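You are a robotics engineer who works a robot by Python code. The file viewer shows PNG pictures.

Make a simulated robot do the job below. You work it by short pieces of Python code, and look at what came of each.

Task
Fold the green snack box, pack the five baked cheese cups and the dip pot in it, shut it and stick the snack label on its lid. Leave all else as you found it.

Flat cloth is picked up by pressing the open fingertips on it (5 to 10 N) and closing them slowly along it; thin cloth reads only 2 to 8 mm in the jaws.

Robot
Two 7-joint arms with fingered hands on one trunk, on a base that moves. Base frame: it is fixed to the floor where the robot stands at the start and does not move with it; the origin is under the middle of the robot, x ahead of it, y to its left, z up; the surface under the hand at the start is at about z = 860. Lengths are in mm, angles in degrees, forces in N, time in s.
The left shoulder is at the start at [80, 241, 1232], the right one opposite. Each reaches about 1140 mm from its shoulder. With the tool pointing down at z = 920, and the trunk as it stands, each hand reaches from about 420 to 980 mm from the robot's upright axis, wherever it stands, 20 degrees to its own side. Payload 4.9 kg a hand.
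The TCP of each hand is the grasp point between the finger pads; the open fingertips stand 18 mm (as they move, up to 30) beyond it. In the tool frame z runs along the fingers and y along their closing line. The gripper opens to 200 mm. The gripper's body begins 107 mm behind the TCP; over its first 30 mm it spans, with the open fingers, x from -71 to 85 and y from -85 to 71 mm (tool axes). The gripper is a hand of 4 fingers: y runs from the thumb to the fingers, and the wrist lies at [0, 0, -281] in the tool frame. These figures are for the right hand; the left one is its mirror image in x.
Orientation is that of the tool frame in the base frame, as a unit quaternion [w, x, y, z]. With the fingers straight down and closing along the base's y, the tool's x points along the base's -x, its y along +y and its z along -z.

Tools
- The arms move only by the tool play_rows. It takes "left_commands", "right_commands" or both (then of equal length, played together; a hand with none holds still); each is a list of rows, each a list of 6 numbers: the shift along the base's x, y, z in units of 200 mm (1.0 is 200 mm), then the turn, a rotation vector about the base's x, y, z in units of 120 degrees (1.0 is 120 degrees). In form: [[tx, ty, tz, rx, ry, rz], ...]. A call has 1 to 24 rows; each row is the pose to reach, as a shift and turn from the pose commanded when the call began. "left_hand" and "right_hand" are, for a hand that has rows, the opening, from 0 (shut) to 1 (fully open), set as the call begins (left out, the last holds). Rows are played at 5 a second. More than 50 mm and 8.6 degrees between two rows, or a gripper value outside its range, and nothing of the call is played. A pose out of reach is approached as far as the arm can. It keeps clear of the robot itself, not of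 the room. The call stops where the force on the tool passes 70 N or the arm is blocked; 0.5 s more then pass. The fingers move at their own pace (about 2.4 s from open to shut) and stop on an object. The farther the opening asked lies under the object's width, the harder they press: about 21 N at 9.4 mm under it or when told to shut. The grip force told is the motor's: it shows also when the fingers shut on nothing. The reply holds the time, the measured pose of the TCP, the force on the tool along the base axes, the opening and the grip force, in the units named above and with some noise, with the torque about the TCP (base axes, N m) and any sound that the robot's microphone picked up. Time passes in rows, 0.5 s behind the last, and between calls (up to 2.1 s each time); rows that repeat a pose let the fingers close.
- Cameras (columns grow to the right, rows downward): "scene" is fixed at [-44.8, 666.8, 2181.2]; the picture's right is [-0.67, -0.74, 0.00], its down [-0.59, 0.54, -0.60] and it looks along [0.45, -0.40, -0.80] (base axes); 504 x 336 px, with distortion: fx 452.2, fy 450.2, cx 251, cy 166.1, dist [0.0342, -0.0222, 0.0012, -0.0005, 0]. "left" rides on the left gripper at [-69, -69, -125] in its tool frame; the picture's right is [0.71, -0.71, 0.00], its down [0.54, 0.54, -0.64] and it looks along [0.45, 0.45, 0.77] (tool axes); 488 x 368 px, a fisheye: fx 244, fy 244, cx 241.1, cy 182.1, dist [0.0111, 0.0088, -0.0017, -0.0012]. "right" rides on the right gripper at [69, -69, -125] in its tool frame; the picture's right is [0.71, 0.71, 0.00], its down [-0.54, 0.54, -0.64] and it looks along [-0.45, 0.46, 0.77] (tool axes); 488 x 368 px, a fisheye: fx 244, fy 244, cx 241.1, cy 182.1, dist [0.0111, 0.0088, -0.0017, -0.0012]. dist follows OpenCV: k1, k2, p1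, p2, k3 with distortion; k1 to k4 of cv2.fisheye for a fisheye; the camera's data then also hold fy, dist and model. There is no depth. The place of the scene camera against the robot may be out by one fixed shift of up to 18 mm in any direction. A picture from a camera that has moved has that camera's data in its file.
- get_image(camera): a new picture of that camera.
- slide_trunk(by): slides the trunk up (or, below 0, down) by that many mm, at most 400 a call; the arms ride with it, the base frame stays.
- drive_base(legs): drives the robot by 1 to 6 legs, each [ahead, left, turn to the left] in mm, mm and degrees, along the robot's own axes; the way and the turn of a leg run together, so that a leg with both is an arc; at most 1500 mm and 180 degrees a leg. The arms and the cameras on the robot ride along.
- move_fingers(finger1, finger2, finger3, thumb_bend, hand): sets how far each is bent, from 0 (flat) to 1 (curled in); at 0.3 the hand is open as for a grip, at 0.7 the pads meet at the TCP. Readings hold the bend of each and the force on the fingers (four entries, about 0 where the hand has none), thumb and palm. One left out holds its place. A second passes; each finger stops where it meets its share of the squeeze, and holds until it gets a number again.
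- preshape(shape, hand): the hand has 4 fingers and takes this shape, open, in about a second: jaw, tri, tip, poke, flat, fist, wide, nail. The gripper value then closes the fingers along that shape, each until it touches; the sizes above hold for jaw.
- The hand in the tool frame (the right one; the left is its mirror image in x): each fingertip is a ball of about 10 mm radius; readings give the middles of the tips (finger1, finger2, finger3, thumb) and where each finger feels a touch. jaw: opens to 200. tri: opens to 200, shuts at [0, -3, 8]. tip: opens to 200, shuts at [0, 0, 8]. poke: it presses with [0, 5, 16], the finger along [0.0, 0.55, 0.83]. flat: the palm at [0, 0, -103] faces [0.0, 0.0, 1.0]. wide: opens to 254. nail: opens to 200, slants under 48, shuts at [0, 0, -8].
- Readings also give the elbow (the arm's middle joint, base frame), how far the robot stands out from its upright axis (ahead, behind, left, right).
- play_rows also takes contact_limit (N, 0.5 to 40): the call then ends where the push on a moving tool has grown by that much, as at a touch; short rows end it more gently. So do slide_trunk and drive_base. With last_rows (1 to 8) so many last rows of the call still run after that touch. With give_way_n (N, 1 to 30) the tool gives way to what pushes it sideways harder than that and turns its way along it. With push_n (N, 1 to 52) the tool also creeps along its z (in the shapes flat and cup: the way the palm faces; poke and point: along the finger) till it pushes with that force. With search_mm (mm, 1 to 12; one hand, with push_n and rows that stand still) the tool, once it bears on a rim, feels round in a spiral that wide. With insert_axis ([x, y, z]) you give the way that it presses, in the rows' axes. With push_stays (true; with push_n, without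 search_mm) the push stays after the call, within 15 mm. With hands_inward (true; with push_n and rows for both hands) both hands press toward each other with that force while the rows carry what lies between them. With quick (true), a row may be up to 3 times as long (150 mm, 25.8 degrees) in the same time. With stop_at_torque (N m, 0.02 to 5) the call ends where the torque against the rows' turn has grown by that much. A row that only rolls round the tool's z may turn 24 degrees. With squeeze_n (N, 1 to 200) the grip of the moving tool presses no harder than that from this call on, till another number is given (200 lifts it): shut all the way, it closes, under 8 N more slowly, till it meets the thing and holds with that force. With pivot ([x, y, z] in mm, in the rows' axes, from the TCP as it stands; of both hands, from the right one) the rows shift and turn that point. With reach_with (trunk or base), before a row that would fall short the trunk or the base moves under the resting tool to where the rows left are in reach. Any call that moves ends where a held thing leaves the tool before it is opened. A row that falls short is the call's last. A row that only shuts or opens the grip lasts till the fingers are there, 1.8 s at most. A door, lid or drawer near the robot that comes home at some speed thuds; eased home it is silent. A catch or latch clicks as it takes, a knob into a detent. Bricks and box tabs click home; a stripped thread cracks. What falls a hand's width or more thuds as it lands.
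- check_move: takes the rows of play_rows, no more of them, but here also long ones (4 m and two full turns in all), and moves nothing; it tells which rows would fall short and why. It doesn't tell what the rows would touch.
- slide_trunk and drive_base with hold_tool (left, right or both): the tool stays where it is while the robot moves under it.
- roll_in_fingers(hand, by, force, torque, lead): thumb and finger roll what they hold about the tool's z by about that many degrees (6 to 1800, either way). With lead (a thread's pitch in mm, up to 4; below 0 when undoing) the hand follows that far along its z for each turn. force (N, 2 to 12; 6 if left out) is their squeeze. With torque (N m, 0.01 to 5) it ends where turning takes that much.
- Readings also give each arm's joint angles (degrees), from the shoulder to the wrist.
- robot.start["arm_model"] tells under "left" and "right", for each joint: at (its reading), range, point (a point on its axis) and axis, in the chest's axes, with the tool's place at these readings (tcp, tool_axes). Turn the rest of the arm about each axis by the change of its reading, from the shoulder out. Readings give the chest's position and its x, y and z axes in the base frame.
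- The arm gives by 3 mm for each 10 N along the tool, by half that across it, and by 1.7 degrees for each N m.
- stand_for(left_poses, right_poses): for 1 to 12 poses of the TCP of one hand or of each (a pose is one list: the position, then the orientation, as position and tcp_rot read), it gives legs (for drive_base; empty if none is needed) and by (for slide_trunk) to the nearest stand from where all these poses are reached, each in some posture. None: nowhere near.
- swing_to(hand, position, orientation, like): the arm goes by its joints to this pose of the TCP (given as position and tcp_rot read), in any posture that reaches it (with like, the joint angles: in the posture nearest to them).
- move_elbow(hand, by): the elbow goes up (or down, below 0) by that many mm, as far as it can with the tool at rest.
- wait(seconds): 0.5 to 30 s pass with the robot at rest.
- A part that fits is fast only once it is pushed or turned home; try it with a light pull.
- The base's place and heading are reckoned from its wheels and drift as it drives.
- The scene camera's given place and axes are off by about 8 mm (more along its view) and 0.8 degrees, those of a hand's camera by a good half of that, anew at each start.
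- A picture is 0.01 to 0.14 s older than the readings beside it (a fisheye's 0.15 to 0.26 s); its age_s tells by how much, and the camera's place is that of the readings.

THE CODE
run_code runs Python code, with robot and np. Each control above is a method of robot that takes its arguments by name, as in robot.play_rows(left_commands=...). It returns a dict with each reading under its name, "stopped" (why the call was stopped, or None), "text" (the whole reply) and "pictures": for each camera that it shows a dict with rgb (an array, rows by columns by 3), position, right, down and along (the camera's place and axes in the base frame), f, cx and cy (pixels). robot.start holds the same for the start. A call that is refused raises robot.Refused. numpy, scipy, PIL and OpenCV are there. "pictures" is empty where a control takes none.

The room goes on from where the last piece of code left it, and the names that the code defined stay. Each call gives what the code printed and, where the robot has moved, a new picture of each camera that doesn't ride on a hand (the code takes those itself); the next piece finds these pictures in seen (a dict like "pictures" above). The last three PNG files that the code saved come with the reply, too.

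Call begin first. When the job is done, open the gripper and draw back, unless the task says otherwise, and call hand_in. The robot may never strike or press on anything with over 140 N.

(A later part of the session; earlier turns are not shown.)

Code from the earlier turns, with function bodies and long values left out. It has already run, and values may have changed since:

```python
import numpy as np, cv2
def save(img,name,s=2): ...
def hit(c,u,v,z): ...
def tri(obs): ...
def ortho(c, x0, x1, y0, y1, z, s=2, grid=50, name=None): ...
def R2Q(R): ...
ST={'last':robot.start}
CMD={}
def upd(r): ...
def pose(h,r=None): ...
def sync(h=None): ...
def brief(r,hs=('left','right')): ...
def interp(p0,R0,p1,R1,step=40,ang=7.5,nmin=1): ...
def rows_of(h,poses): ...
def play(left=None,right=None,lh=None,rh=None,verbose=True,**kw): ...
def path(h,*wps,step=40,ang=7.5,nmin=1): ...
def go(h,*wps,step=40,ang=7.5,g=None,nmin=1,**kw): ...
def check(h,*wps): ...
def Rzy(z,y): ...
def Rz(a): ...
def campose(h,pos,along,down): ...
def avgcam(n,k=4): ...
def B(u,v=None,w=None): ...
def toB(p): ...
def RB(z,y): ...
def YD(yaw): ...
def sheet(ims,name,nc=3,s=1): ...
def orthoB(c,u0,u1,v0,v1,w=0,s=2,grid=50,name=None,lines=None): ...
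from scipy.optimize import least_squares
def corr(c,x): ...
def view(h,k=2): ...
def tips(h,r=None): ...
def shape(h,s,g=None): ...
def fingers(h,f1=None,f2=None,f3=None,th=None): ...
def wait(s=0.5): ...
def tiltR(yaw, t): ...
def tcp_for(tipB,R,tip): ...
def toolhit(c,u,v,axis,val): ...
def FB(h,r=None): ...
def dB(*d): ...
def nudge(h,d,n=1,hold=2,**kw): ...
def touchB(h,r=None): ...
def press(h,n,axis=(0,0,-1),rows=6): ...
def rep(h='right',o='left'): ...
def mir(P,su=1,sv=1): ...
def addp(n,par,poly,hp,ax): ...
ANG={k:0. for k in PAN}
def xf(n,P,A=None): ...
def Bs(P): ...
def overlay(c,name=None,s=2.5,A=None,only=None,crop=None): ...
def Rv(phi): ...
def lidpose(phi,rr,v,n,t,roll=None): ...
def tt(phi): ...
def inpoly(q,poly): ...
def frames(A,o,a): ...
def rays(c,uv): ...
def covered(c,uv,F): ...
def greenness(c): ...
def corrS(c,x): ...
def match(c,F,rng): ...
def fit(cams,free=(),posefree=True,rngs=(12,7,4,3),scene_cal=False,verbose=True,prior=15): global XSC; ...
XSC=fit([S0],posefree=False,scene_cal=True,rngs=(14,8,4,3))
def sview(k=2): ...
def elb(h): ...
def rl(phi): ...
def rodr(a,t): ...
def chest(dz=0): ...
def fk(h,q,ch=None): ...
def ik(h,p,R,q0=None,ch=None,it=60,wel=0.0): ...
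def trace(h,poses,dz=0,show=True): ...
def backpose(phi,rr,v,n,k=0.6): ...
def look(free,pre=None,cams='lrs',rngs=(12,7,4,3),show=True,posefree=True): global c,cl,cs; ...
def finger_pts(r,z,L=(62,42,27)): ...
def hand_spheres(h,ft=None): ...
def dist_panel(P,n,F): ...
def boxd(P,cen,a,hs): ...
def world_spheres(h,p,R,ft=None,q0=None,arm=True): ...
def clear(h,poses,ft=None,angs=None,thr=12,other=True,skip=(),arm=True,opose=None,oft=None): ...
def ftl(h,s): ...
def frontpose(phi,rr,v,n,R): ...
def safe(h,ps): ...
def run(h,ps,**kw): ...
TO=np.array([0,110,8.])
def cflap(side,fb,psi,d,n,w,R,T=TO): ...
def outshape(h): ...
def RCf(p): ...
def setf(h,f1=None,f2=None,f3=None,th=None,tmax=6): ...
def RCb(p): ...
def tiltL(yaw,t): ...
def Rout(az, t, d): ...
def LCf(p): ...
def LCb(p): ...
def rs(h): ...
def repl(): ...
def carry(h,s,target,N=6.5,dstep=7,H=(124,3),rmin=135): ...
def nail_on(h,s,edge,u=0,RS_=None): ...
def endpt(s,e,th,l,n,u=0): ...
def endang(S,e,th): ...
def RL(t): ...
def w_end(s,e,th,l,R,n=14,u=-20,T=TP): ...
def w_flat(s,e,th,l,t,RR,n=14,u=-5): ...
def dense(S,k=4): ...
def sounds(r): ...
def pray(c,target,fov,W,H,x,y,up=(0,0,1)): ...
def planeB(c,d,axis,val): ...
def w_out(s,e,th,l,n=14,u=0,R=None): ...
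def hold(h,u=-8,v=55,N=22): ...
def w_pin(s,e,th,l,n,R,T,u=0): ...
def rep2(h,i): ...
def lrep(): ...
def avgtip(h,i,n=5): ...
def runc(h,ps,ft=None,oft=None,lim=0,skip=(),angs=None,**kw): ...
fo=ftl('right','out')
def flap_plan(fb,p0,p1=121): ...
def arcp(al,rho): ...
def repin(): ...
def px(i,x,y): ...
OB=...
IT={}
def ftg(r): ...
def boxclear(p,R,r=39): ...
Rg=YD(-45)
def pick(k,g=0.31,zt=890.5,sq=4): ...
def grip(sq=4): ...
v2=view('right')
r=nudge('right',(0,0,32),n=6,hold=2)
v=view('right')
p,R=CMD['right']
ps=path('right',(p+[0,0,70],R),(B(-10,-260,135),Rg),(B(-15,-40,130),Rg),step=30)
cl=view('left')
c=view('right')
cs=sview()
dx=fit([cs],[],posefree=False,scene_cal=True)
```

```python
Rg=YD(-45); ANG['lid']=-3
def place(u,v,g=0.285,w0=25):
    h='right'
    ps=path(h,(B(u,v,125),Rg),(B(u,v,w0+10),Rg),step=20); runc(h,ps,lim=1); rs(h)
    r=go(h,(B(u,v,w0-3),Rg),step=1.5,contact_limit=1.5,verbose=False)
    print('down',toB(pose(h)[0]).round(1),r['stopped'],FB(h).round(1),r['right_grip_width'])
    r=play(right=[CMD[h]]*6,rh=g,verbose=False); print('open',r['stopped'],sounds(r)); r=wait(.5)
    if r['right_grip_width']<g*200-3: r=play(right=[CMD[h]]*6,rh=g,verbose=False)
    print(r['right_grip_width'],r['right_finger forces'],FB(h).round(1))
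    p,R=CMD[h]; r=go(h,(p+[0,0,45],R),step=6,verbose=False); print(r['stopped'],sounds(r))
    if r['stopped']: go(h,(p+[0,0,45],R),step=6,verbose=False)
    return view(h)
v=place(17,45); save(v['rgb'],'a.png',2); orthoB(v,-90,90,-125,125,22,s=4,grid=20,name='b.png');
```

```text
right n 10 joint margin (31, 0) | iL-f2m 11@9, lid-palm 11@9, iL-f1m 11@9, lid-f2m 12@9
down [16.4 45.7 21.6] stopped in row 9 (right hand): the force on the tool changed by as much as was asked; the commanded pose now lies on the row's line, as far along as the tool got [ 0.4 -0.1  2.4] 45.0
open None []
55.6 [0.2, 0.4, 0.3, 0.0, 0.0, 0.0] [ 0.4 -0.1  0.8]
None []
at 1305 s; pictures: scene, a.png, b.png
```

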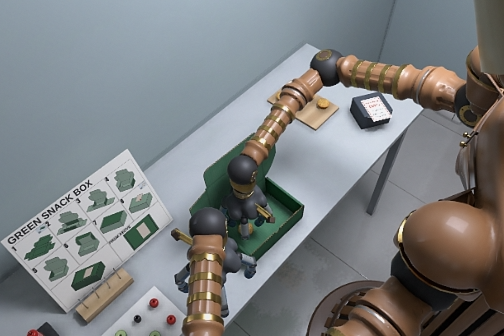

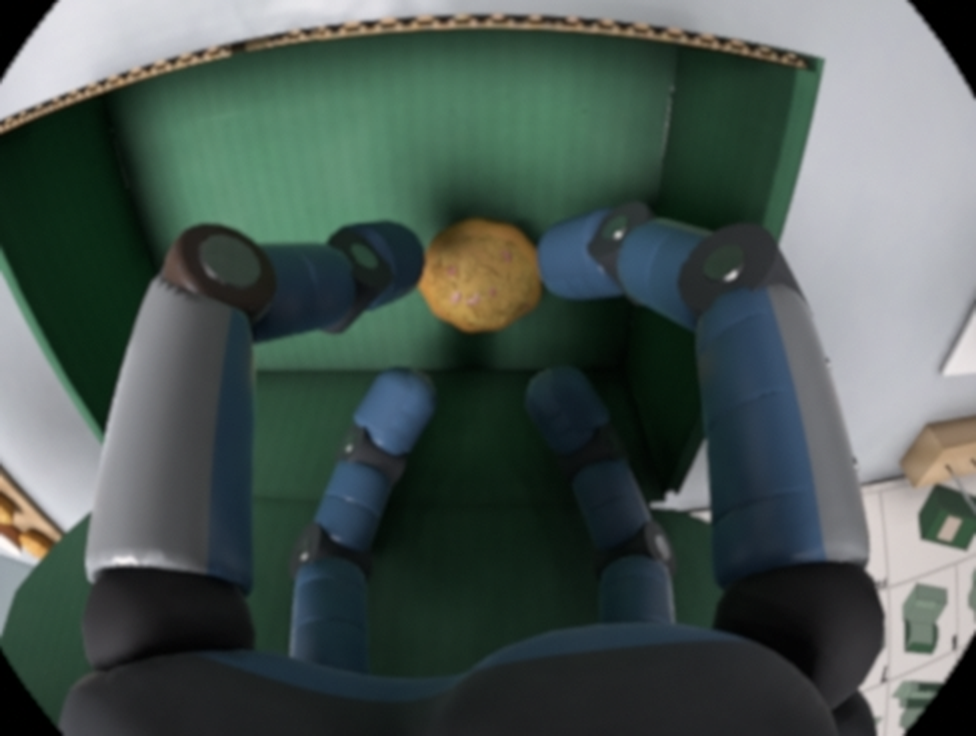

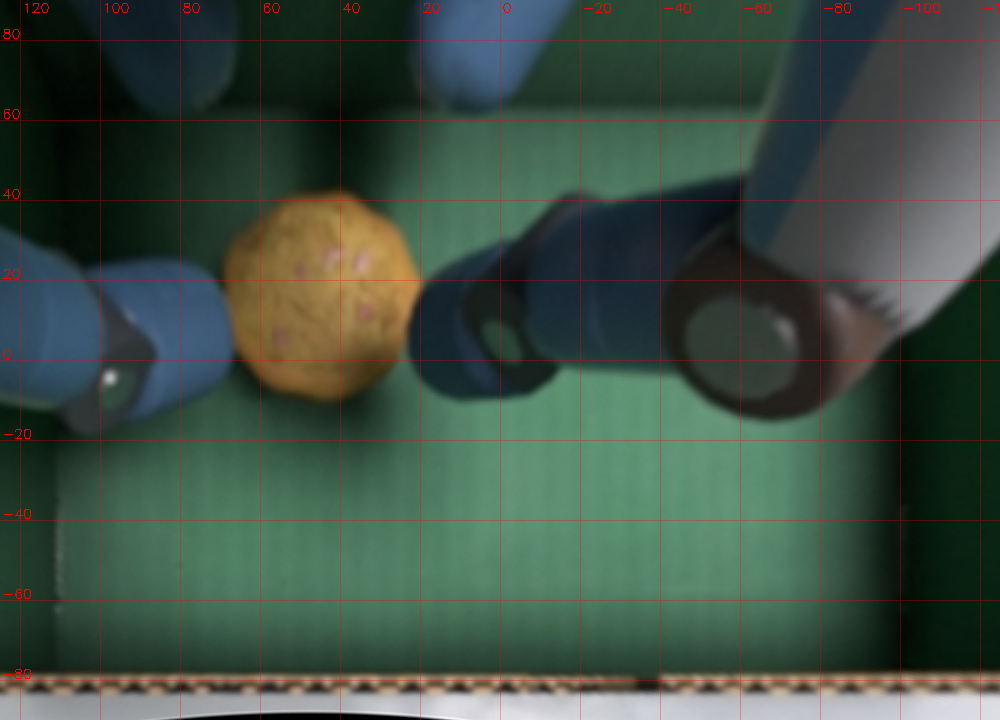

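```python
p,R=CMD['right']; run('right',path('right',(B(0,30,135),Rg),(B(-40,-20,150),Rg)))
r=play(right=[CMD['right']]*6,rh=0.12,verbose=False); setf('right',0.65,0.3,0.65,0.65)
def slideplan(c0,c1,R,T,rc=35,w=16):
    c0=np.array(c0,float);c1=np.array(c1,float); d=(c1-c0)/np.linalg.norm(c1-c0)
    a=c0-d*(rc+7); b=c1-d*rc
    return [(tcp_for((a[0],a[1],110),R,T),R),(tcp_for((a[0],a[1],w),R,T),R),(tcp_for((b[0],b[1],w),R,T),R),(tcp_for((b[0]-6*d[0],b[1]-6*d[1],w),R,T),R),(tcp_for((b[0]-8*d[0],b[1]-8*d[1],110),R,T),R)]
RsL=Rout(90,-22,(0,1,0))
W=slideplan((16,44.5),(46,64),RsL,TO)
clear('right',path('right',*W,step=15),ft=fo,oft=ST['last']['left_fingertips'])
```

```text
right tips [[22.0, -1.0, 8.0], [0.0, 84.0, 16.0], [-22.0, -0.0, 8.0], [1.0, -22.0, 8.0]]
right n 25 joint margin (23, 5) | iR-thd -3@13, sR-thd -3@13, iR-thT 2@12, base-f2T 3@13, lid-f3m 4@16, lid-f3p 4@16, sR-thT 5@12, sR-thm 5@13, eR-thd 5@13, table-f2T 6@13, cfR-thd 6@13, iR-thm 7@13, front-f1m 8@13, cfR-thT 9@13, eR-thm 11@13
at 1314 s; pictures: scene
```

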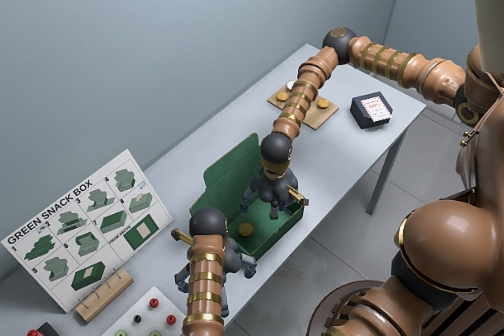

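```python
setf('right',0.65,0.4,0.65,0.65)
T2=np.array(ST['last']['right_fingertips'][1]); f2=ST['last']['right_fingertips']
for az,t in [(90,-25),(90,-32),(75,-28),(60,-28),(45,-25)]:
    R=Rout(az,t,(0,1,0)); W=slideplan((16,44.5),(46,64),R,T2)
    print(az,t,[round(toB(W[1][0]+R.apply(x))[2]) for x in f2],end=' '); clear('right',path('right',*W,step=15),ft=f2,oft=ST['last']['left_fingertips'],skip=('base',))
```

```text
right tips [[22.0, -1.0, 8.0], [-0.0, 92.0, 9.0], [-22.0, -0.0, 8.0], [1.0, -22.0, 8.0]]
90 -25 [57, 16, 57, 65] right n 25 joint margin (22, 5) | lid-f3m 4@16, lid-f3p 4@16, table-f2T 6@13, front-f1m 6@13, back-f3m 12@16, lid-palm 12@16
90 -32 [66, 16, 66, 77] right n 26 joint margin (20, 6) | lid-f3p 4@17, lid-f3m 4@17, table-f2T 6@14, front-f1m 10@14
75 -28 [61, 16, 61, 70] right n 24 joint margin (20, 5) | front-f1m -5@12, front-f1d -4@12, table-f2T 6@12, front-f1T 11@12
60 -28 [61, 16, 61, 70] right n 23 joint margin (20, 4) | front-f1d -10@11, front-f1T -7@11, front-f1m -5@12, front-thd 3@11, front-thT 3@11, table-f2T 6@11
45 -25 [57, 16, 57, 65] right n 22 joint margin (21, 3) | front-f1d -10@11, front-f1T -9@11, front-thd -9@11, front-f1m -8@11, front-thT -7@11, table-f2T 6@10, front-thm 9@11, front-f3T 10@10
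at 1317 s; pictures: scene
```

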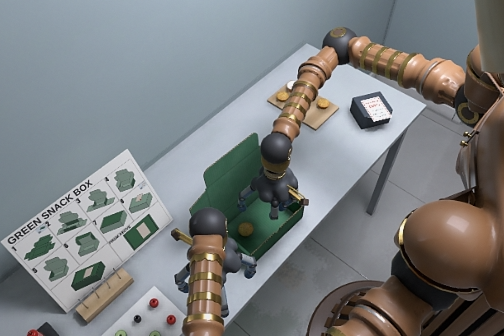

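```python
RsL=Rout(89,-32,(0,1,0))
def slide(c0,c1,R,T,lim=2):
    W=slideplan(c0,c1,R,T); h='right'
    res=clear(h,path(h,*W,step=15),ft=ST['last']['right_fingertips'],oft=ST['last']['left_fingertips'],skip=('base',))
    assert min([v[0] for v in res.values()] or [99])>=lim
    run(h,path(h,W[0],step=30)); rs(h)
    r=go(h,W[1],step=8,contact_limit=2,verbose=False)
    if r['stopped']: print('STOP',r['stopped'],touchB(h)); return
    r=go(h,W[2],W[2],step=2.5,verbose=False); print(FB(h).round(1),touchB(h),sounds(r)); wait(.5)
    go(h,W[3],step=3,verbose=False); go(h,W[4],step=15,verbose=False)
slide((16,44.5),(46,64),RsL,T2)
def survey(name='b.png',at=(-25,0,150),g=None):
    run('right',path('right',(B(*at),Rg),step=30))
    global c; c=view('right',3); fit([c],['front'],verbose=True); orthoB(c,-90,90,-125,125,22,s=4,grid=20,name=name)
v=view('right'); orthoB(v,-90,90,-125,125,22,s=4,grid=20,name='a.png');
```

```text
right n 26 joint margin (20, 6) | lid-f3p 5@17, lid-f3m 5@17, table-f2T 6@14, front-f1m 9@14, front-f1d 12@14
[ 0.2  0.1 -0.3] None []
at 1332 s; pictures: scene, a.png
```

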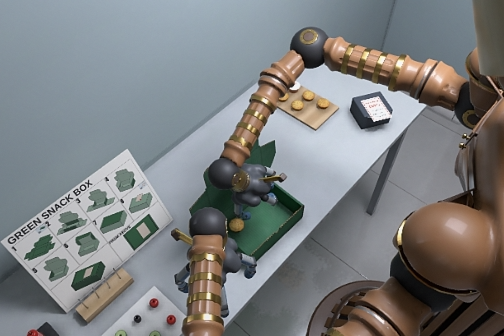

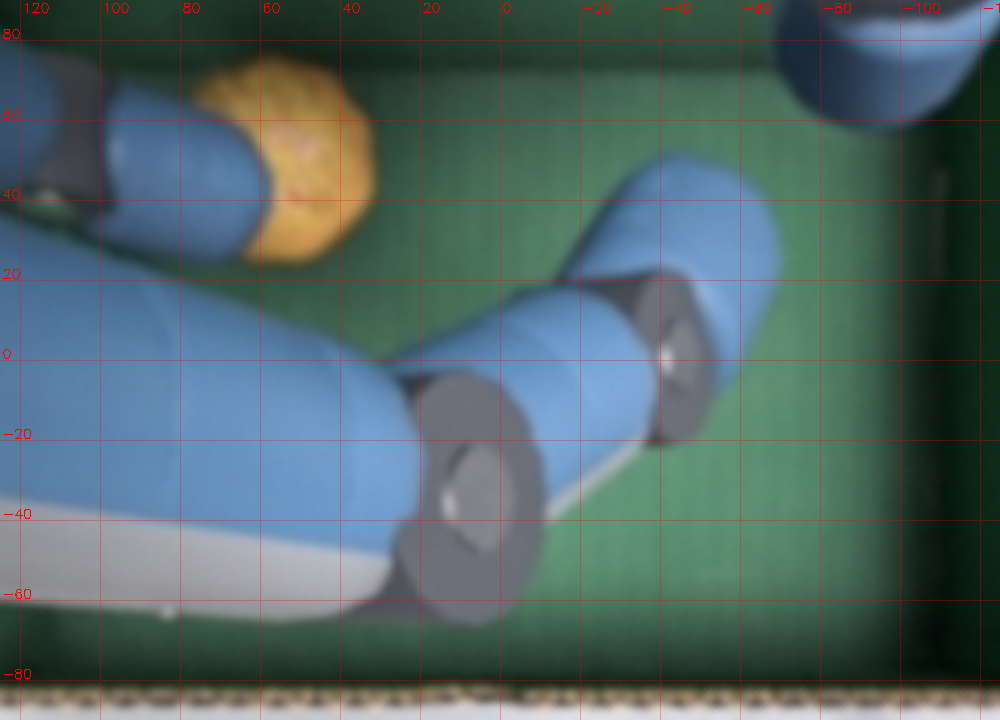

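```python
slide((50,57),(49,66),Rout(50,-30,(0,1,0)),T2)
run('right',path('right',(B(-25,0,150),Rg),step=30)); shape('right','jaw',0.31)
c=view('right',3); fit([c],['front']); orthoB(c,-90,90,-125,125,22,s=4,grid=20,name='b.png')
ps=path('right',(B(-15,-260,140),Rg),(np.array([IT['c2'][0],IT['c2'][1],1000.]),Rg)); runc('right',ps)
def hover(k,g=0.31,z=888):
    c_=IT[k]; h='right'
    run(h,path(h,(np.array([c_[0],c_[1],985.]),Rg),(np.array([c_[0],c_[1],935.]),Rg)),rh=g,squeeze_n=4); wait(1); rs(h)
    v=view(h,3); ortho(v,c_[0]-50,c_[0]+50,c_[1]-50,c_[1]+50,z,s=6,grid=10,name='a.png'); return v
def circfit(v,c_,z=888,r0=25.3):
    # radial edge search on an ortho view
    s=4; im=ortho(v,c_[0]-45,c_[0]+45,c_[1]-45,c_[1]+45,z,s=s,grid=0).astype(float)
    sat=(im[...,0]-im[...,2])/(im.sum(2)+30); sat=cv2.GaussianBlur(sat,(0,0),1.5); blue=im[...,2]>im[...,0]
    pts=[]
    for a in np.radians(np.arange(0,360,6)):
        rr=np.arange(18,33,0.25); y=(45-rr*np.cos(a))*s; x=(45-rr*np.sin(a))*s
        pr=cv2.remap(sat.astype(np.float32),x[None].astype(np.float32),y[None].astype(np.float32),cv2.INTER_LINEAR)[0]
        if blue[y.astype(int),x.astype(int)].any(): continue
        g=np.gradient(pr); j=g.argmin(); pts.append([rr[j]*np.cos(a),rr[j]*np.sin(a)])
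    pts=np.array(pts); s_=least_squares(lambda q:np.r_[np.linalg.norm(pts-q[:2],axis=1)-q[2],(q[2]-r0)*2],[0,0,r0],loss='cauchy',f_scale=0.7)
    return np.array(c_[:2])+s_.x[:2],s_.x[2],len(pts)
v=hover('c2'); print(IT['c2'],circfit(v,IT['c2']))
```

```text
right n 23 joint margin (18, 0) | tuck-wrist -31@12, lid-palm -18@12, tuck-palm -10@7, tuck-neck -10@12, tuck-fore -7@12, lid-f3p -2@12, lid-f2p -1@12, back-f2m -1@12, lid-f2m 0@12, lid-neck 1@12, back-f2p 1@12, table-f2T 6@12, tuck-f3p 7@7, back-f2d 8@12, lid-f2d 11@9, lid-f3m 12@12
Traceback (most recent call last):
  File "code159", line 1, in <module>
    slide((50,57),(49,66),Rout(50,-30,(0,1,0)),T2)
    ~~~~~^^^^^^^^^^^^^^^^^^^^^^^^^^^^^^^^^^^^^^^^^
  File "code158", line 5, in slide
    assert min([v[0] for v in res.values()] or [99])>=lim
           ^^^^^^^^^^^^^^^^^^^^^^^^^^^^^^^^^^^^^^^^^^^^^^
AssertionError
at 1332 s; pictures: none, as the robot has not moved
```

```python
run('right',path('right',(B(-25,-10,150),Rg),step=30)); shape('right','jaw',0.1); wait(1); wait(1); print(ST['last']['right_fingertips'])
def bundle(c0,c1,w=24):
    h='right'; W=[(B(c0[0],c0[1],125),Rg),(B(c0[0],c0[1],w),Rg),(B(c1[0],c1[1],w),Rg)]
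    res=clear(h,path(h,*W,step=15),ft=ST['last']['right_fingertips'],oft=ST['last']['left_fingertips'],skip=('base',))
    assert min([v[0] for v in res.values()] or [99])>=2
    run(h,path(h,W[0],step=30)); rs(h)
    r=go(h,W[1],step=8,contact_limit=2,verbose=False)
    if r['stopped']: print('STOP',r['stopped'],touchB(h)); return
    r=go(h,W[2],W[2],step=2.5,verbose=False); print(FB(h).round(1),touchB(h),sounds(r)); wait(.5)
    d=W[1][0]-W[2][0]; d*=8/np.linalg.norm(d)
    go(h,(W[2][0]+d,Rg),step=3,verbose=False); go(h,(W[2][0]+d+[0,0,100],Rg),step=15,verbose=False)
bundle((22,-8),(22,11))
def survey(at=(-25,0,140),g=0.31):
    global c
    run('right',path('right',(B(*at),Rg),step=30)); play(right=[CMD['right']]*4,rh=g,verbose=False)
    c=view('right',3); fit([c],['front']); orthoB(c,-90,90,-125,125,22,s=4,grid=20,name='b.png')
survey(at=(-10,0,140))
```

```text
[[20.6, -0.1, 7.8], [-0.4, 18.9, 7.1], [-20.0, 0.4, 8.1], [-0.1, -18.9, 7.9]]
right n 13 joint margin (32, 0) | lid-palm 5@11, table-f3T 5@10, table-thT 6@10, table-f1T 6@10, table-f2T 6@10, lid-f2p 12@11
[ 0.2 -0.6  0.6] None []
box [500.2 167.8 860. ] 3.7 {'front': np.float64(88.3)} med res 0.25 {'sL': 10, 'dL': 1, 'cfL': 9, 'cfR': 9, 'base': 35, 'front': 53, 'eL': 20, 'back': 2, 'eR': 20, 'dR': 2, 'sR': 14}
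at 1355 s; pictures: scene, b.png
```

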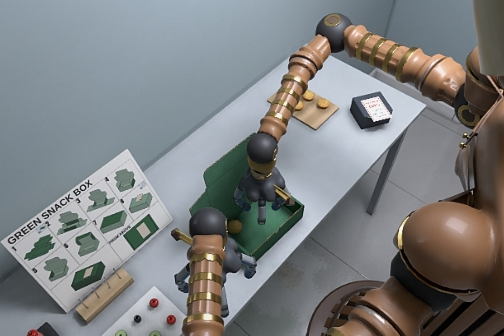

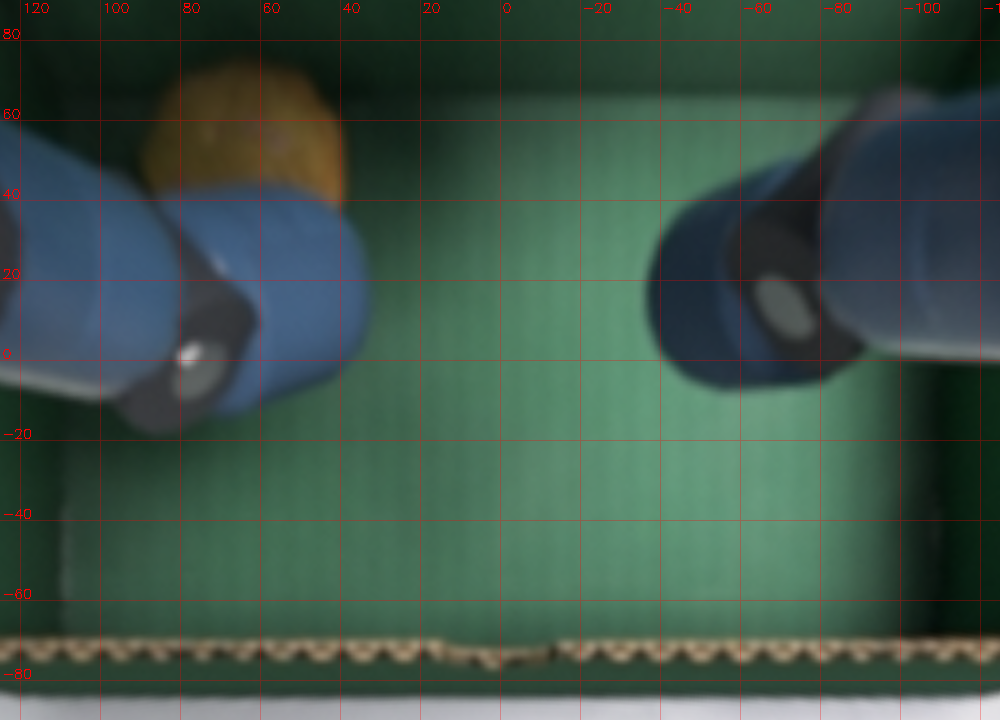

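```python
def hover(k,g=0.31,z=888):
    c_=IT[k]; h='right'
    run(h,path(h,(np.array([c_[0],c_[1],985.]),Rg),(np.array([c_[0],c_[1],935.]),Rg)),rh=g,squeeze_n=4); wait(1); rs(h)
    v=view(h,3); ortho(v,c_[0]-50,c_[0]+50,c_[1]-50,c_[1]+50,z,s=6,grid=10,name='a.png'); return v
def circfit(v,c_,z=888,r0=25.3):
    s=4; im=ortho(v,c_[0]-45,c_[0]+45,c_[1]-45,c_[1]+45,z,s=s,grid=0).astype(float)
    sat=(im[...,0]-im[...,2])/(im.sum(2)+30); sat=cv2.GaussianBlur(sat,(0,0),1.5); blue=im[...,2]>im[...,0]
    pts=[]
    for a in np.radians(np.arange(0,360,6)):
        rr=np.arange(18,33,0.25); y=(45-rr*np.cos(a))*s; x=(45-rr*np.sin(a))*s
        pr=cv2.remap(sat.astype(np.float32),x[None].astype(np.float32),y[None].astype(np.float32),cv2.INTER_LINEAR)[0]
        if blue[y.astype(int),x.astype(int)].any(): continue
        g=np.gradient(pr); j=g.argmin(); pts.append([rr[j]*np.cos(a),rr[j]*np.sin(a)])
    pts=np.array(pts); s_=least_squares(lambda q:np.r_[np.linalg.norm(pts-q[:2],axis=1)-q[2],(q[2]-r0)*2],[0,0,r0],loss='cauchy',f_scale=0.7)
    return np.array(c_[:2])+s_.x[:2],s_.x[2],len(pts)
def fetch(k):
    ps=path('right',(B(-15,-260,140),Rg),(np.array([IT[k][0],IT[k][1],1000.]),Rg)); runc('right',ps)
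    v=hover(k); res=circfit(v,IT[k]); print(IT[k],res); return res[0]
cc=fetch('c2')
```

```text
right n 17 joint margin (11, 6) | 
[ 731.77086112 -392.73021879  887.9668115 ] (array([ 734.73735468, -394.24406368]), np.float64(26.39804422046569), 44)
at 1363 s; pictures: scene, a.png
```

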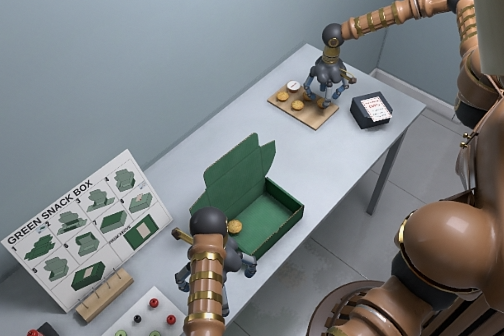

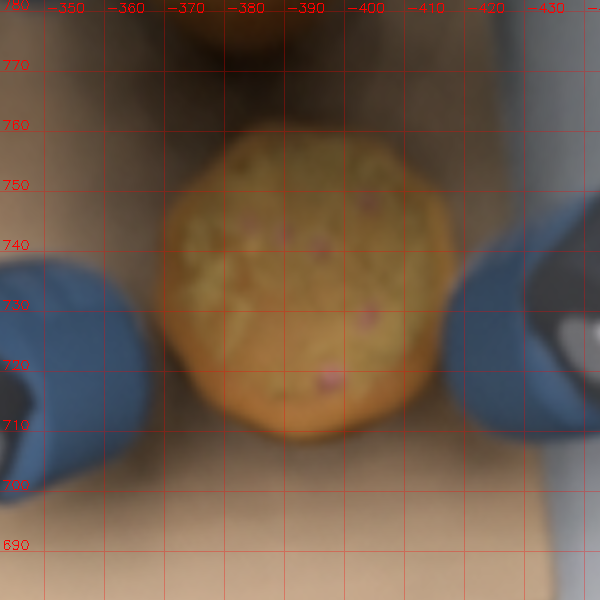

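```python
def take(cc,zt=892.5):
    h='right'
    go(h,(np.array([cc[0],cc[1],925.]),Rg),verbose=False); rs(h)
    r=go(h,(np.array([cc[0],cc[1],zt]),Rg),step=4,contact_limit=2,verbose=False)
    print(pose(h)[0].round(1),r['stopped'],r['right_finger forces'])
    assert pose(h)[0][2]<zt+2.5
    grip(4); assert ST['last']['right_grip_width']>38
    r=nudge(h,(0,0,32),n=6,hold=2); print(r['stopped'],r['right_grip_width'],r['right_finger forces'])
    assert not r['stopped'] and r['right_grip_width']>38
    v=view(h); p,R=CMD[h]
    r=runc(h,path(h,(p+[0,0,70],R),(B(-10,-260,135),Rg),(B(-10,-40,130),Rg),step=30)); print(r['right_grip_width'])
    assert not r['stopped'] and r['right_grip_width']>38
    return v
v1=take(cc); v=place(17,-45,w0=25.5)
orthoB(v,-90,90,-125,125,22,s=4,grid=20,name='b.png'); save(v1['rgb'],'a.png',1.5)
```

```text
[ 735.1 -394.2  894.2] None [0.0, 0.0, 0.0, 0.1, 0.1, 0.0]
w 44.3 gf 3.7 [3.3, 3.4, 3.1, 0.0, 3.3, 0.0] [[30.7, -0.2, 8.5], [-0.1, 30.5, 7.7], [-29.7, 0.2, 8.2], [0.1, -31.0, 8.6]] [-0.   0.1 -0.2] []
None 44.3 [3.4, 3.4, 3.1, 0.0, 3.2, 0.0]
right n 24 joint margin (12, 15) | 
44.1
right n 7 joint margin (31, 0) | iR-f3m 10@6, lid-palm 11@6, iR-thm 12@6
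down [ 18.1 -45.1  23.7] None [ 0.   0.3 -0.9] 42.7
open None []
56.0 [0.0, 0.0, 0.1, 0.0, 0.0, 0.0] [ 0.1  0.1 -0.2]
None []
at 1390 s; pictures: scene, b.png, a.png
```

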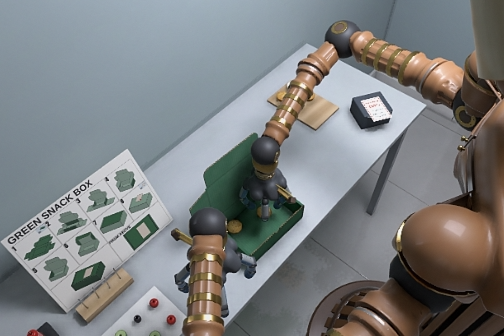

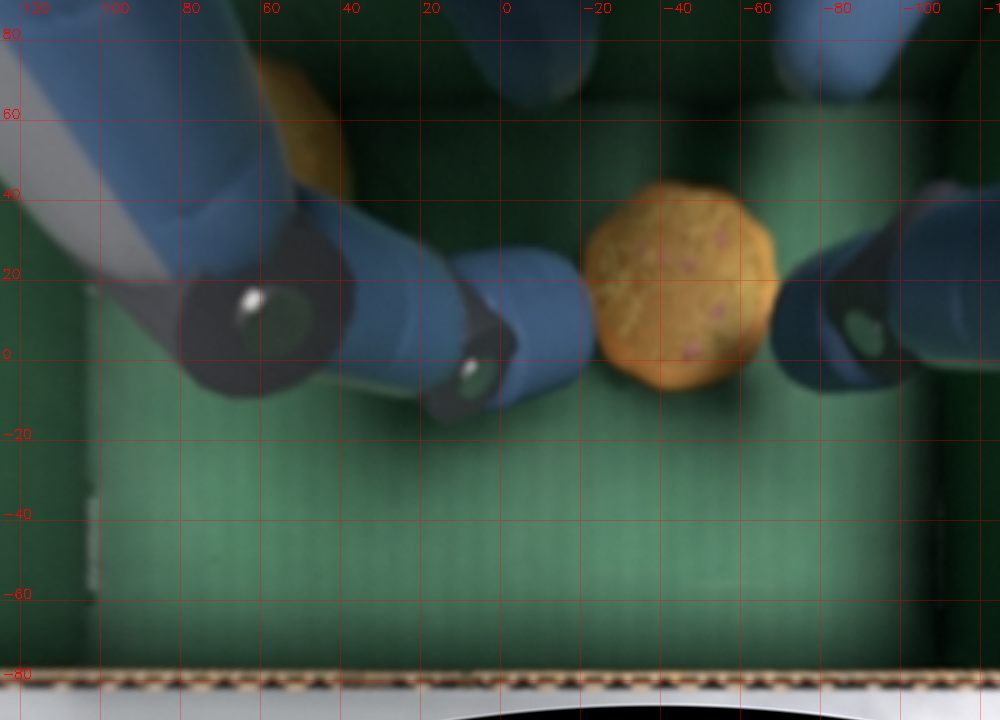

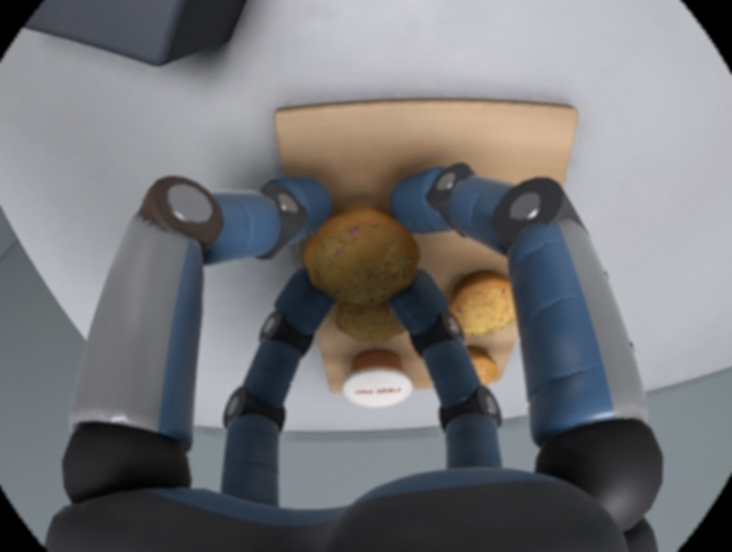

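```python
run('right',path('right',(B(5,-35,135),Rg),(B(-40,-10,150),Rg)))
r=play(right=[CMD['right']]*6,rh=0.12,verbose=False); setf('right',0.65,0.65,0.65,0.38); setf('right',0.65,0.65,0.65,0.38)
T3_=np.array(ST['last']['right_fingertips'][3])
RsR=Rout(-89,-32,(0,-1,0))
slide((18.5,-42),(46,-64),RsR,T3_)
run('right',path('right',(B(-25,0,150),Rg),step=30)); shape('right','jaw',0.6); survey(at=(-15,-30,125),g=0.6)
```

```text
right tips [[22.0, -1.0, 8.0], [-0.0, 22.0, 9.0], [-22.0, -1.0, 8.0], [-0.0, -87.0, 10.0]]
right tips [[22.0, -1.0, 8.0], [-0.0, 22.0, 9.0], [-22.0, -1.0, 8.0], [-0.0, -93.0, 8.0]]
right n 26 joint margin (23, 3) | lid-f3p 3@17, lid-f3m 3@17, table-thT 6@14, lid-palm 10@17
[-0.9 -0.7 -0.5] [None, None, array([ 92.1,   8.1, 108.9]), None] []
box [501.1 166.8 860. ] 3.52 {'front': np.float64(88.2)} med res 0.25 {'sL': 8, 'dL': 4, 'cfL': 10, 'cfR': 10, 'base': 35, 'front': 57, 'eL': 17, 'dR': 8, 'eR': 27, 'sR': 18}
at 1423 s; pictures: scene, b.png
```

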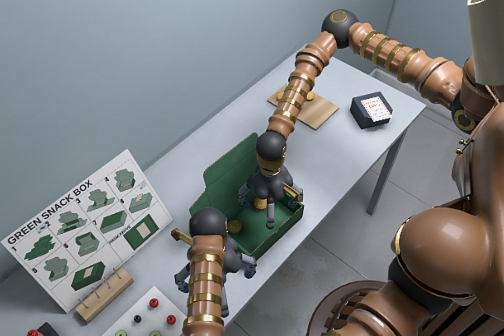

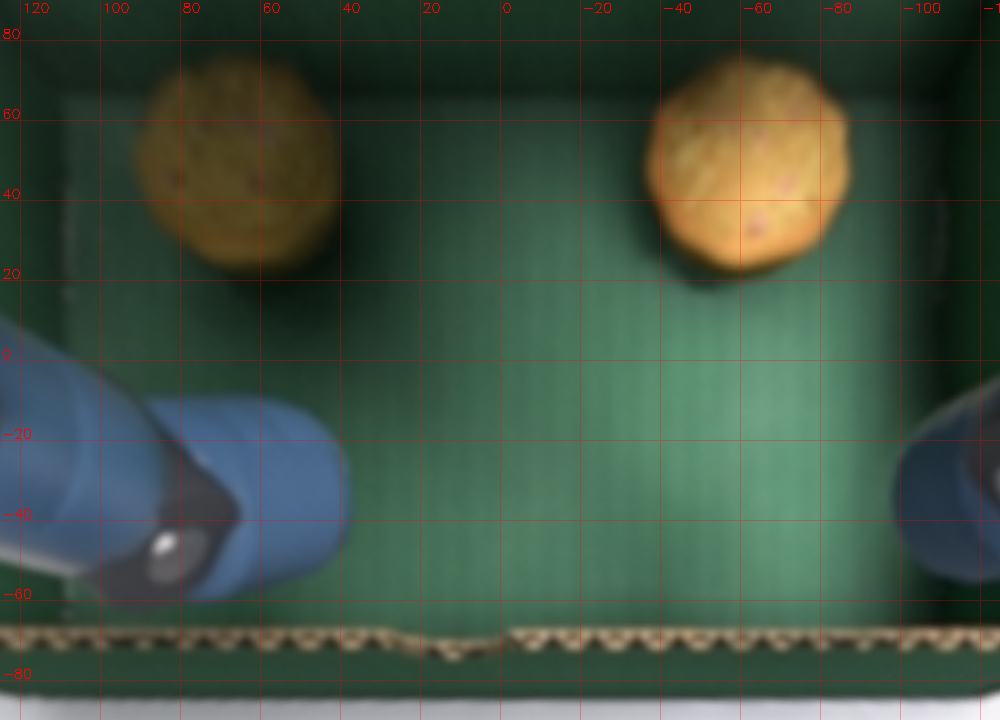

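```python
Rg=YD(-45); play(right=[CMD['right']]*4,rh=0.31,verbose=False)
cc=fetch('c3'); assert np.linalg.norm(cc-IT['c3'][:2])<6
v1=take(cc); v=place(12,1.5,w0=25)
orthoB(v,-90,90,-125,125,22,s=4,grid=20,name='b.png');
```

```text
right n 16 joint margin (10, 5) | 
[ 794.41366096 -309.40850798  887.09413256] (array([ 797.0431688 , -310.24971525]), np.float64(26.345738512175764), 44)
[ 797.8 -310.1  893.3] None [0.2, 0.1, 0.1, 0.1, 0.0, 0.0]
w 41.8 gf 3.4 [3.3, 3.4, 3.3, 0.0, 3.7, 0.0] [[30.8, -0.6, 7.5], [-0.3, 31.2, 7.9], [-29.7, -0.4, 7.7], [0.5, -29.9, 7.8]] [-0.   0.1 -0.2] []
None 41.8 [3.2, 3.9, 3.1, 0.0, 4.3, 0.1]
right n 24 joint margin (12, 15) | 
41.3
right n 8 joint margin (32, 0) | 
down [11.8  2.2 24.4] stopped in row 11 (right hand): the force on the tool changed by as much as was asked; the commanded pose now lies on the row's line, as far along as the tool got [-0.5 -0.2 -0.6] 41.6
open None []
56.2 [0.1, 0.2, 0.2, 0.0, 0.0, 0.0] [0.1 0.2 0.6]
None []
at 1460 s; pictures: scene, a.png, b.png
```

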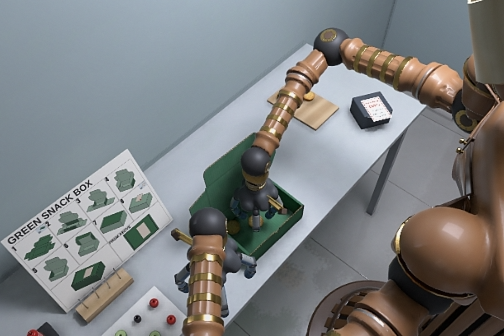

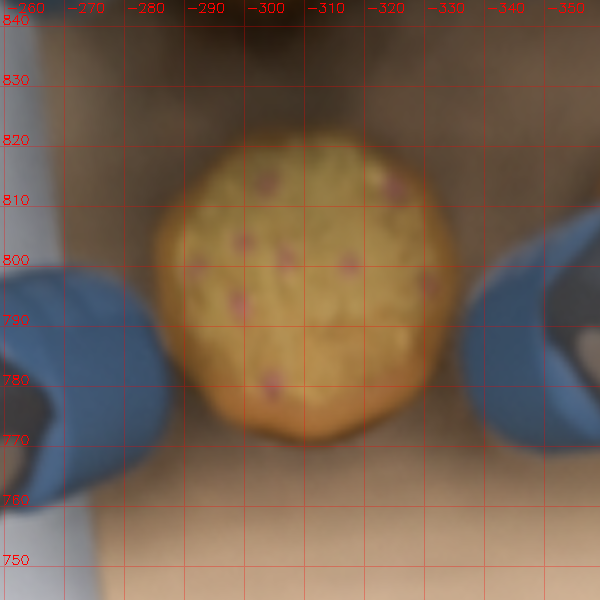

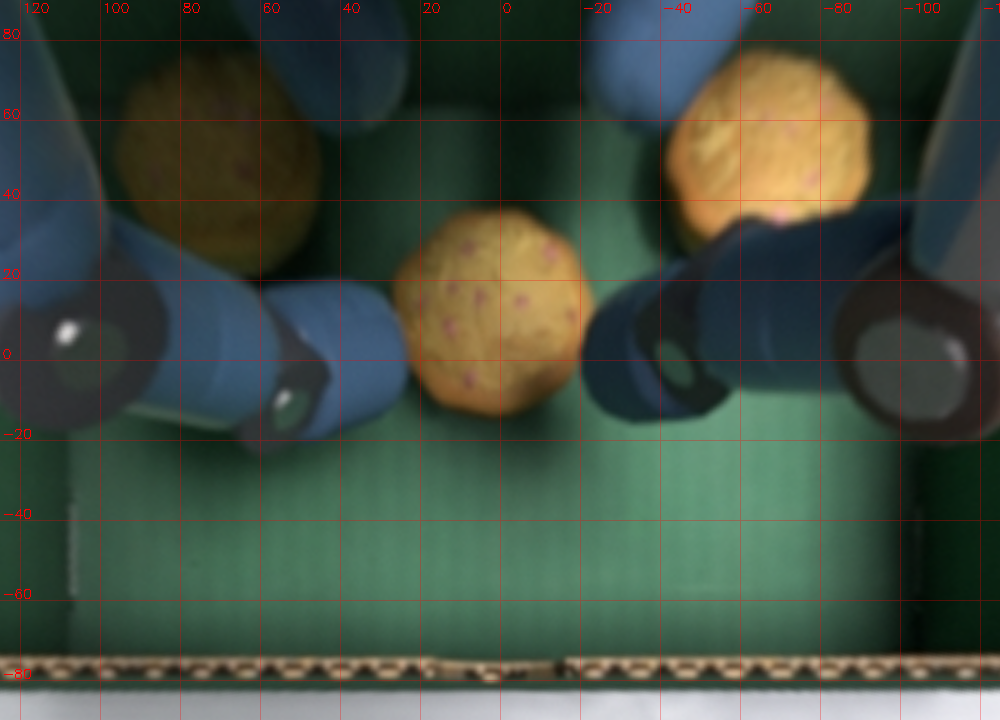

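```python
run('right',path('right',(B(5,0,135),Rg),(B(-40,-10,150),Rg)))
r=play(right=[CMD['right']]*6,rh=0.12,verbose=False); setf('right',0.65,0.65,0.65,0.38); setf('right',0.65,0.65,0.65,0.38)
T3_=np.array(ST['last']['right_fingertips'][3])
def Rt(az,t=-32): return Rout(az,t,(0,-1,0))
us=np.linspace(-31,11,18); azs=np.interp(us,[-31,11],[-104,-85])
PP=[(tcp_for((u,5,16),Rt(a),T3_),Rt(a)) for u,a in zip(us,azs)]
top=(PP[0][0]+[0,0,95],PP[0][1])
clear('right',path('right',top,PP[0],step=15)+PP,ft=ST['last']['right_fingertips'],oft=ST['last']['left_fingertips'],skip=('base',))
```

```text
right tips [[22.0, -1.0, 8.0], [-0.0, 22.0, 8.0], [-22.0, 0.0, 8.0], [0.0, -93.0, 8.0]]
right tips [[22.0, -1.0, 8.0], [-0.0, 22.0, 8.0], [-22.0, 0.0, 8.0], [-0.0, -93.0, 9.0]]
right n 32 joint margin (22, 4) | iL-f2T 1@27, iL-f2d 2@27, sL-f2d 2@27, sL-f2T 4@27, table-thT 6@13, eL-f2d 10@27, eL-f2T 11@27, cbL-f2T 11@30
at 1471 s; pictures: scene
```

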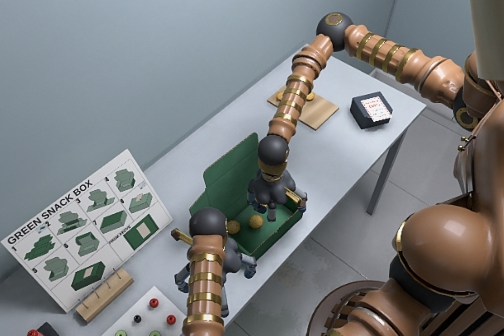

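```python
PP=[(tcp_for((u,6,16.5),Rt(a,-40),T3_),Rt(a,-40)) for u,a in zip(us,azs)]
top=(PP[0][0]+[0,0,95],PP[0][1])
res=clear('right',path('right',top,PP[0],step=15)+PP,ft=ST['last']['right_fingertips'],oft=ST['last']['left_fingertips'],skip=('base',))
assert min(v[0] for v in res.values())>3.5
run('right',path('right',top,step=30)); rs('right')
r=go('right',PP[0],step=8,contact_limit=2,verbose=False); print(r['stopped'])
if not r['stopped']:
    r=run('right',PP+[PP[-1]]); print(FB('right').round(1),touchB('right'))
    run('right',PP[::-1][1:5]); p,R=CMD['right']; go('right',(p+[0,0,95],R),step=15,verbose=False)
    run('right',path('right',(B(-25,0,150),Rg),step=30)); shape('right','jaw',0.6); survey(at=(-15,0,125),g=0.6)
```

```text
right n 32 joint margin (18, 4) | table-thT 6@13, iL-f2T 11@27
None
[ 0.4 -0.  -0.3] None
box [501.5 166.9 860. ] 3.54 {'front': np.float64(88.1)} med res 0.26 {'sL': 17, 'dL': 3, 'cfL': 10, 'cfR': 10, 'base': 35, 'front': 56, 'eL': 27, 'dR': 5, 'eR': 26, 'sR': 16}
at 1493 s; pictures: scene, b.png
```

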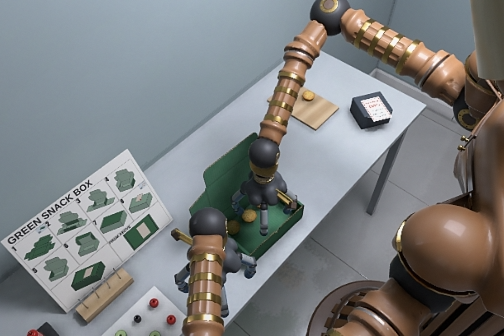

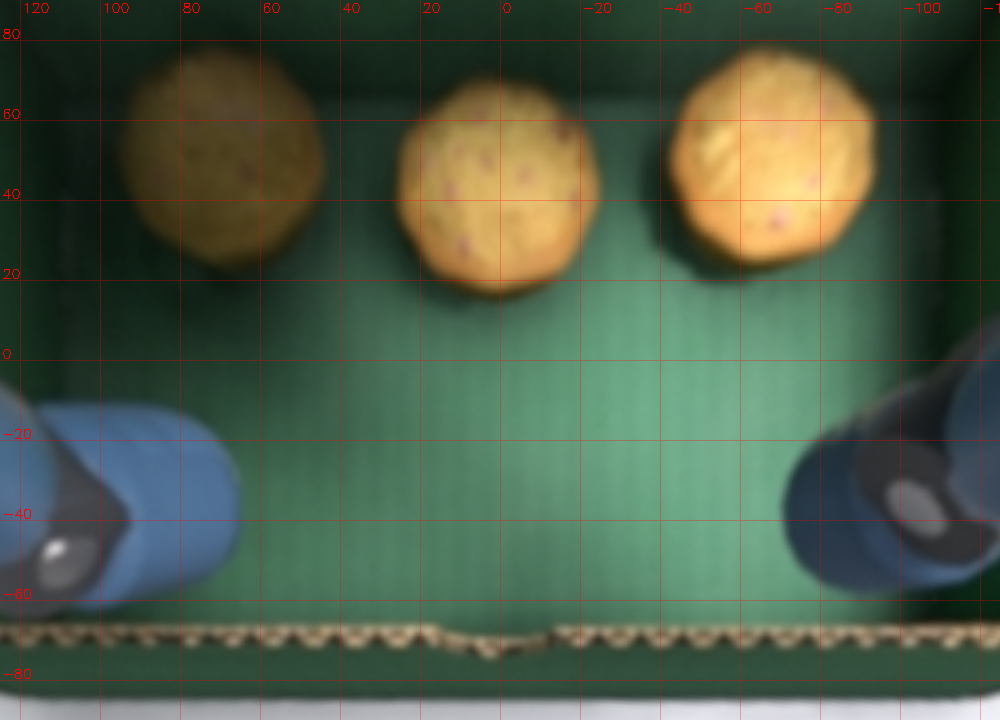

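```python
Rg=YD(-45); play(right=[CMD['right']]*4,rh=0.31,verbose=False)
cc=fetch('c4'); assert np.linalg.norm(cc-IT['c4'][:2])<6
v1=take(cc); v=place(-13,5,w0=25)
run('right',path('right',(B(-13,0,125),Rg))); play(right=[CMD['right']]*8,rh=0.1,verbose=False); wait(1)
bundle((-14,-51),(-16,16),w=24.5)
survey(at=(-15,0,125),g=0.6)
```

```text
right n 18 joint margin (11, 6) | 
[ 802.63541881 -381.45520786  887.40107127] (array([ 804.35427459, -381.95207504]), np.float64(26.10173652105329), 45)
[ 803.5 -382.   890.8] stopped in row 9 (right hand): the force on the tool changed by as much as was asked; the commanded pose now lies on the row's line, as far along as the tool got [0.0, 0.0, 1.5, 0.0, 0.1, 0.1]
w 41.7 gf 4.4 [3.2, 4.3, 4.7, 0.1, 3.8, 0.1] [[31.3, -0.4, 8.0], [0.6, 30.6, 7.9], [-30.6, 0.6, 7.9], [0.4, -29.8, 8.4]] [-0.1 -0.1  0.4] []
None 41.7 [3.1, 4.3, 3.7, 0.0, 4.0, 0.0]
right n 25 joint margin (12, 16) | 
41.9
right n 8 joint margin (28, 7) | 
down [-13.3   4.7  22.4] None [ 0.5  0.4 -0.7] 41.8
open None []
55.4 [0.0, 0.0, 0.1, 0.0, 0.0, 0.0] [-0.2 -0.2  0.2]
None []
right n 16 joint margin (26, 9) | table-thT 5@10, table-f3T 6@10, table-f2T 6@10, table-f1T 6@10, iR-f3p 11@10, iR-thp 11@10
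[ 0.   0.2 -0.3] None []
box [501.4 166.7 860. ] 3.57 {'front': np.float64(88.2)} med res 0.24 {'sL': 16, 'dL': 4, 'cfL': 10, 'cfR': 9, 'base': 35, 'front': 55, 'eL': 28, 'dR': 4, 'eR': 24, 'sR': 17}
at 1555 s; pictures: scene, a.png, b.png
```

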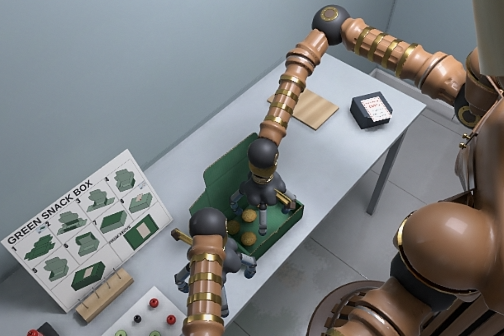

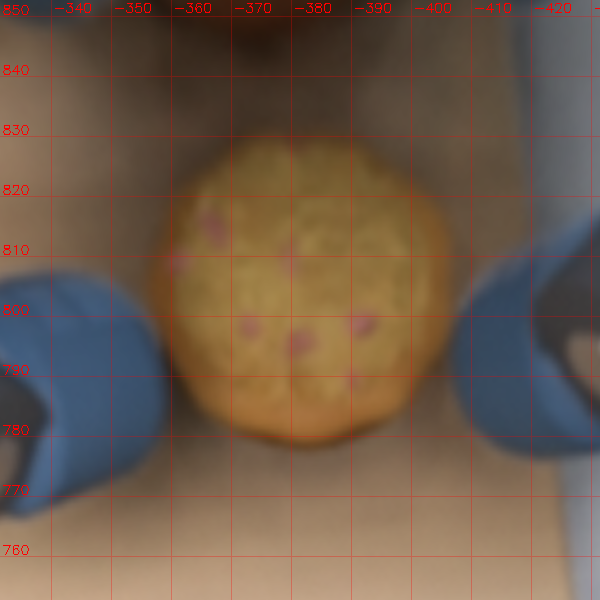

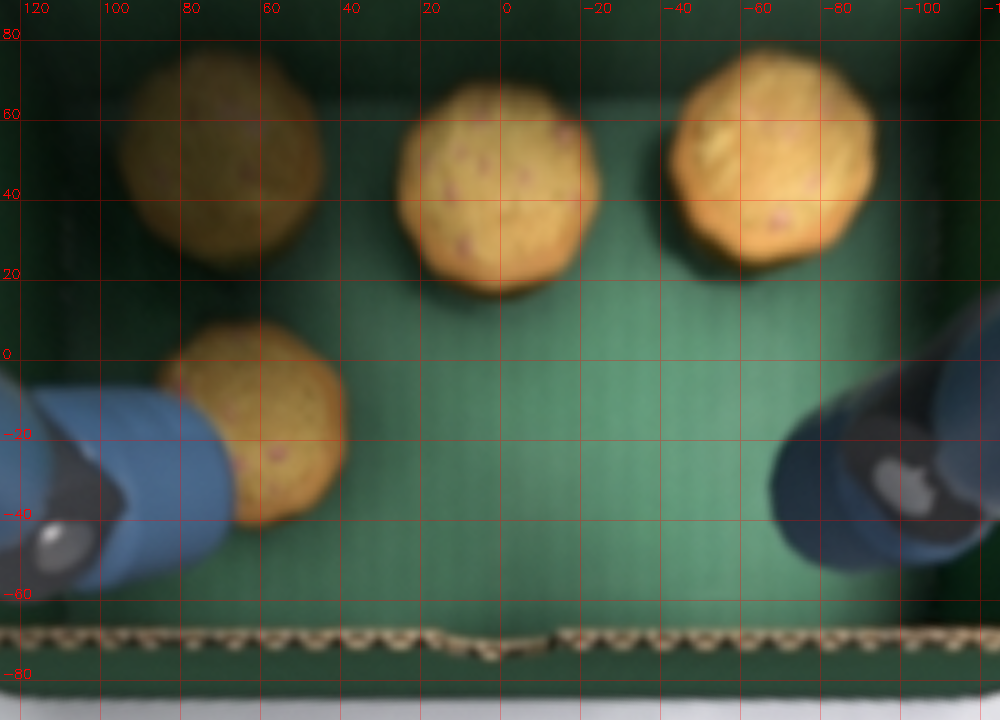

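```python
Rg=YD(-45); play(right=[CMD['right']]*4,rh=0.31,verbose=False)
cc=fetch('c5'); assert np.linalg.norm(cc-IT['c5'][:2])<7
v1=take(cc,zt=893.3); v=place(-14,-45,w0=25)
run('right',path('right',(B(-13,-30,125),Rg))); play(right=[CMD['right']]*8,rh=0.1,verbose=False); wait(1)
bundle((-16,9),(-16,-18),w=24.5)
survey(at=(-15,0,125),g=0.8)
```

```text
right n 18 joint margin (11, 6) | 
[ 873.1209389  -299.87379299  885.04685473] (array([ 873.09111349, -301.79184995]), np.float64(26.138676895396028), 45)
[ 874.6 -301.7  893.3] None [0.0, 0.0, 0.0, 0.0, 0.0, 0.1]
w 42.2 gf 4.7 [3.5, 3.3, 3.3, 0.0, 3.6, 0.0] [[31.2, 0.1, 7.5], [-0.1, 33.0, 8.8], [-31.5, 0.3, 8.3], [-0.6, -29.0, 7.5]] [ 0.1 -0.1  0. ] []
None 42.2 [3.4, 3.3, 2.9, 0.0, 3.6, 0.0]
right n 26 joint margin (12, 17) | 
42.4
right n 6 joint margin (26, 5) | iR-f3m 11@5, iR-thm 12@5
down [-14.  -46.9  27.2] stopped in row 8 (right hand): the force on the tool changed by as much as was asked; the commanded pose now lies on the row's line, as far along as the tool got [-0.8 -0.2  0. ] 42.3
open None []
58.5 [0.1, 0.5, 0.0, 0.1, 1.3, 0.0] [1.1 0.8 0.5]
None []
right n 12 joint margin (27, 10) | table-thT 6@9, table-f1T 6@9, table-f3T 6@9, table-f2T 6@9
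[0.4 0.6 0.6] None []
box [499.6 167.6 860. ] 3.43 {'front': np.float64(88.2)} med res 0.25 {'sL': 17, 'dL': 5, 'cfL': 5, 'cfR': 9, 'base': 35, 'front': 49, 'eL': 22, 'back': 2, 'eR': 27, 'dR': 5, 'sR': 17}
at 1615 s; pictures: scene, a.png, b.png
```

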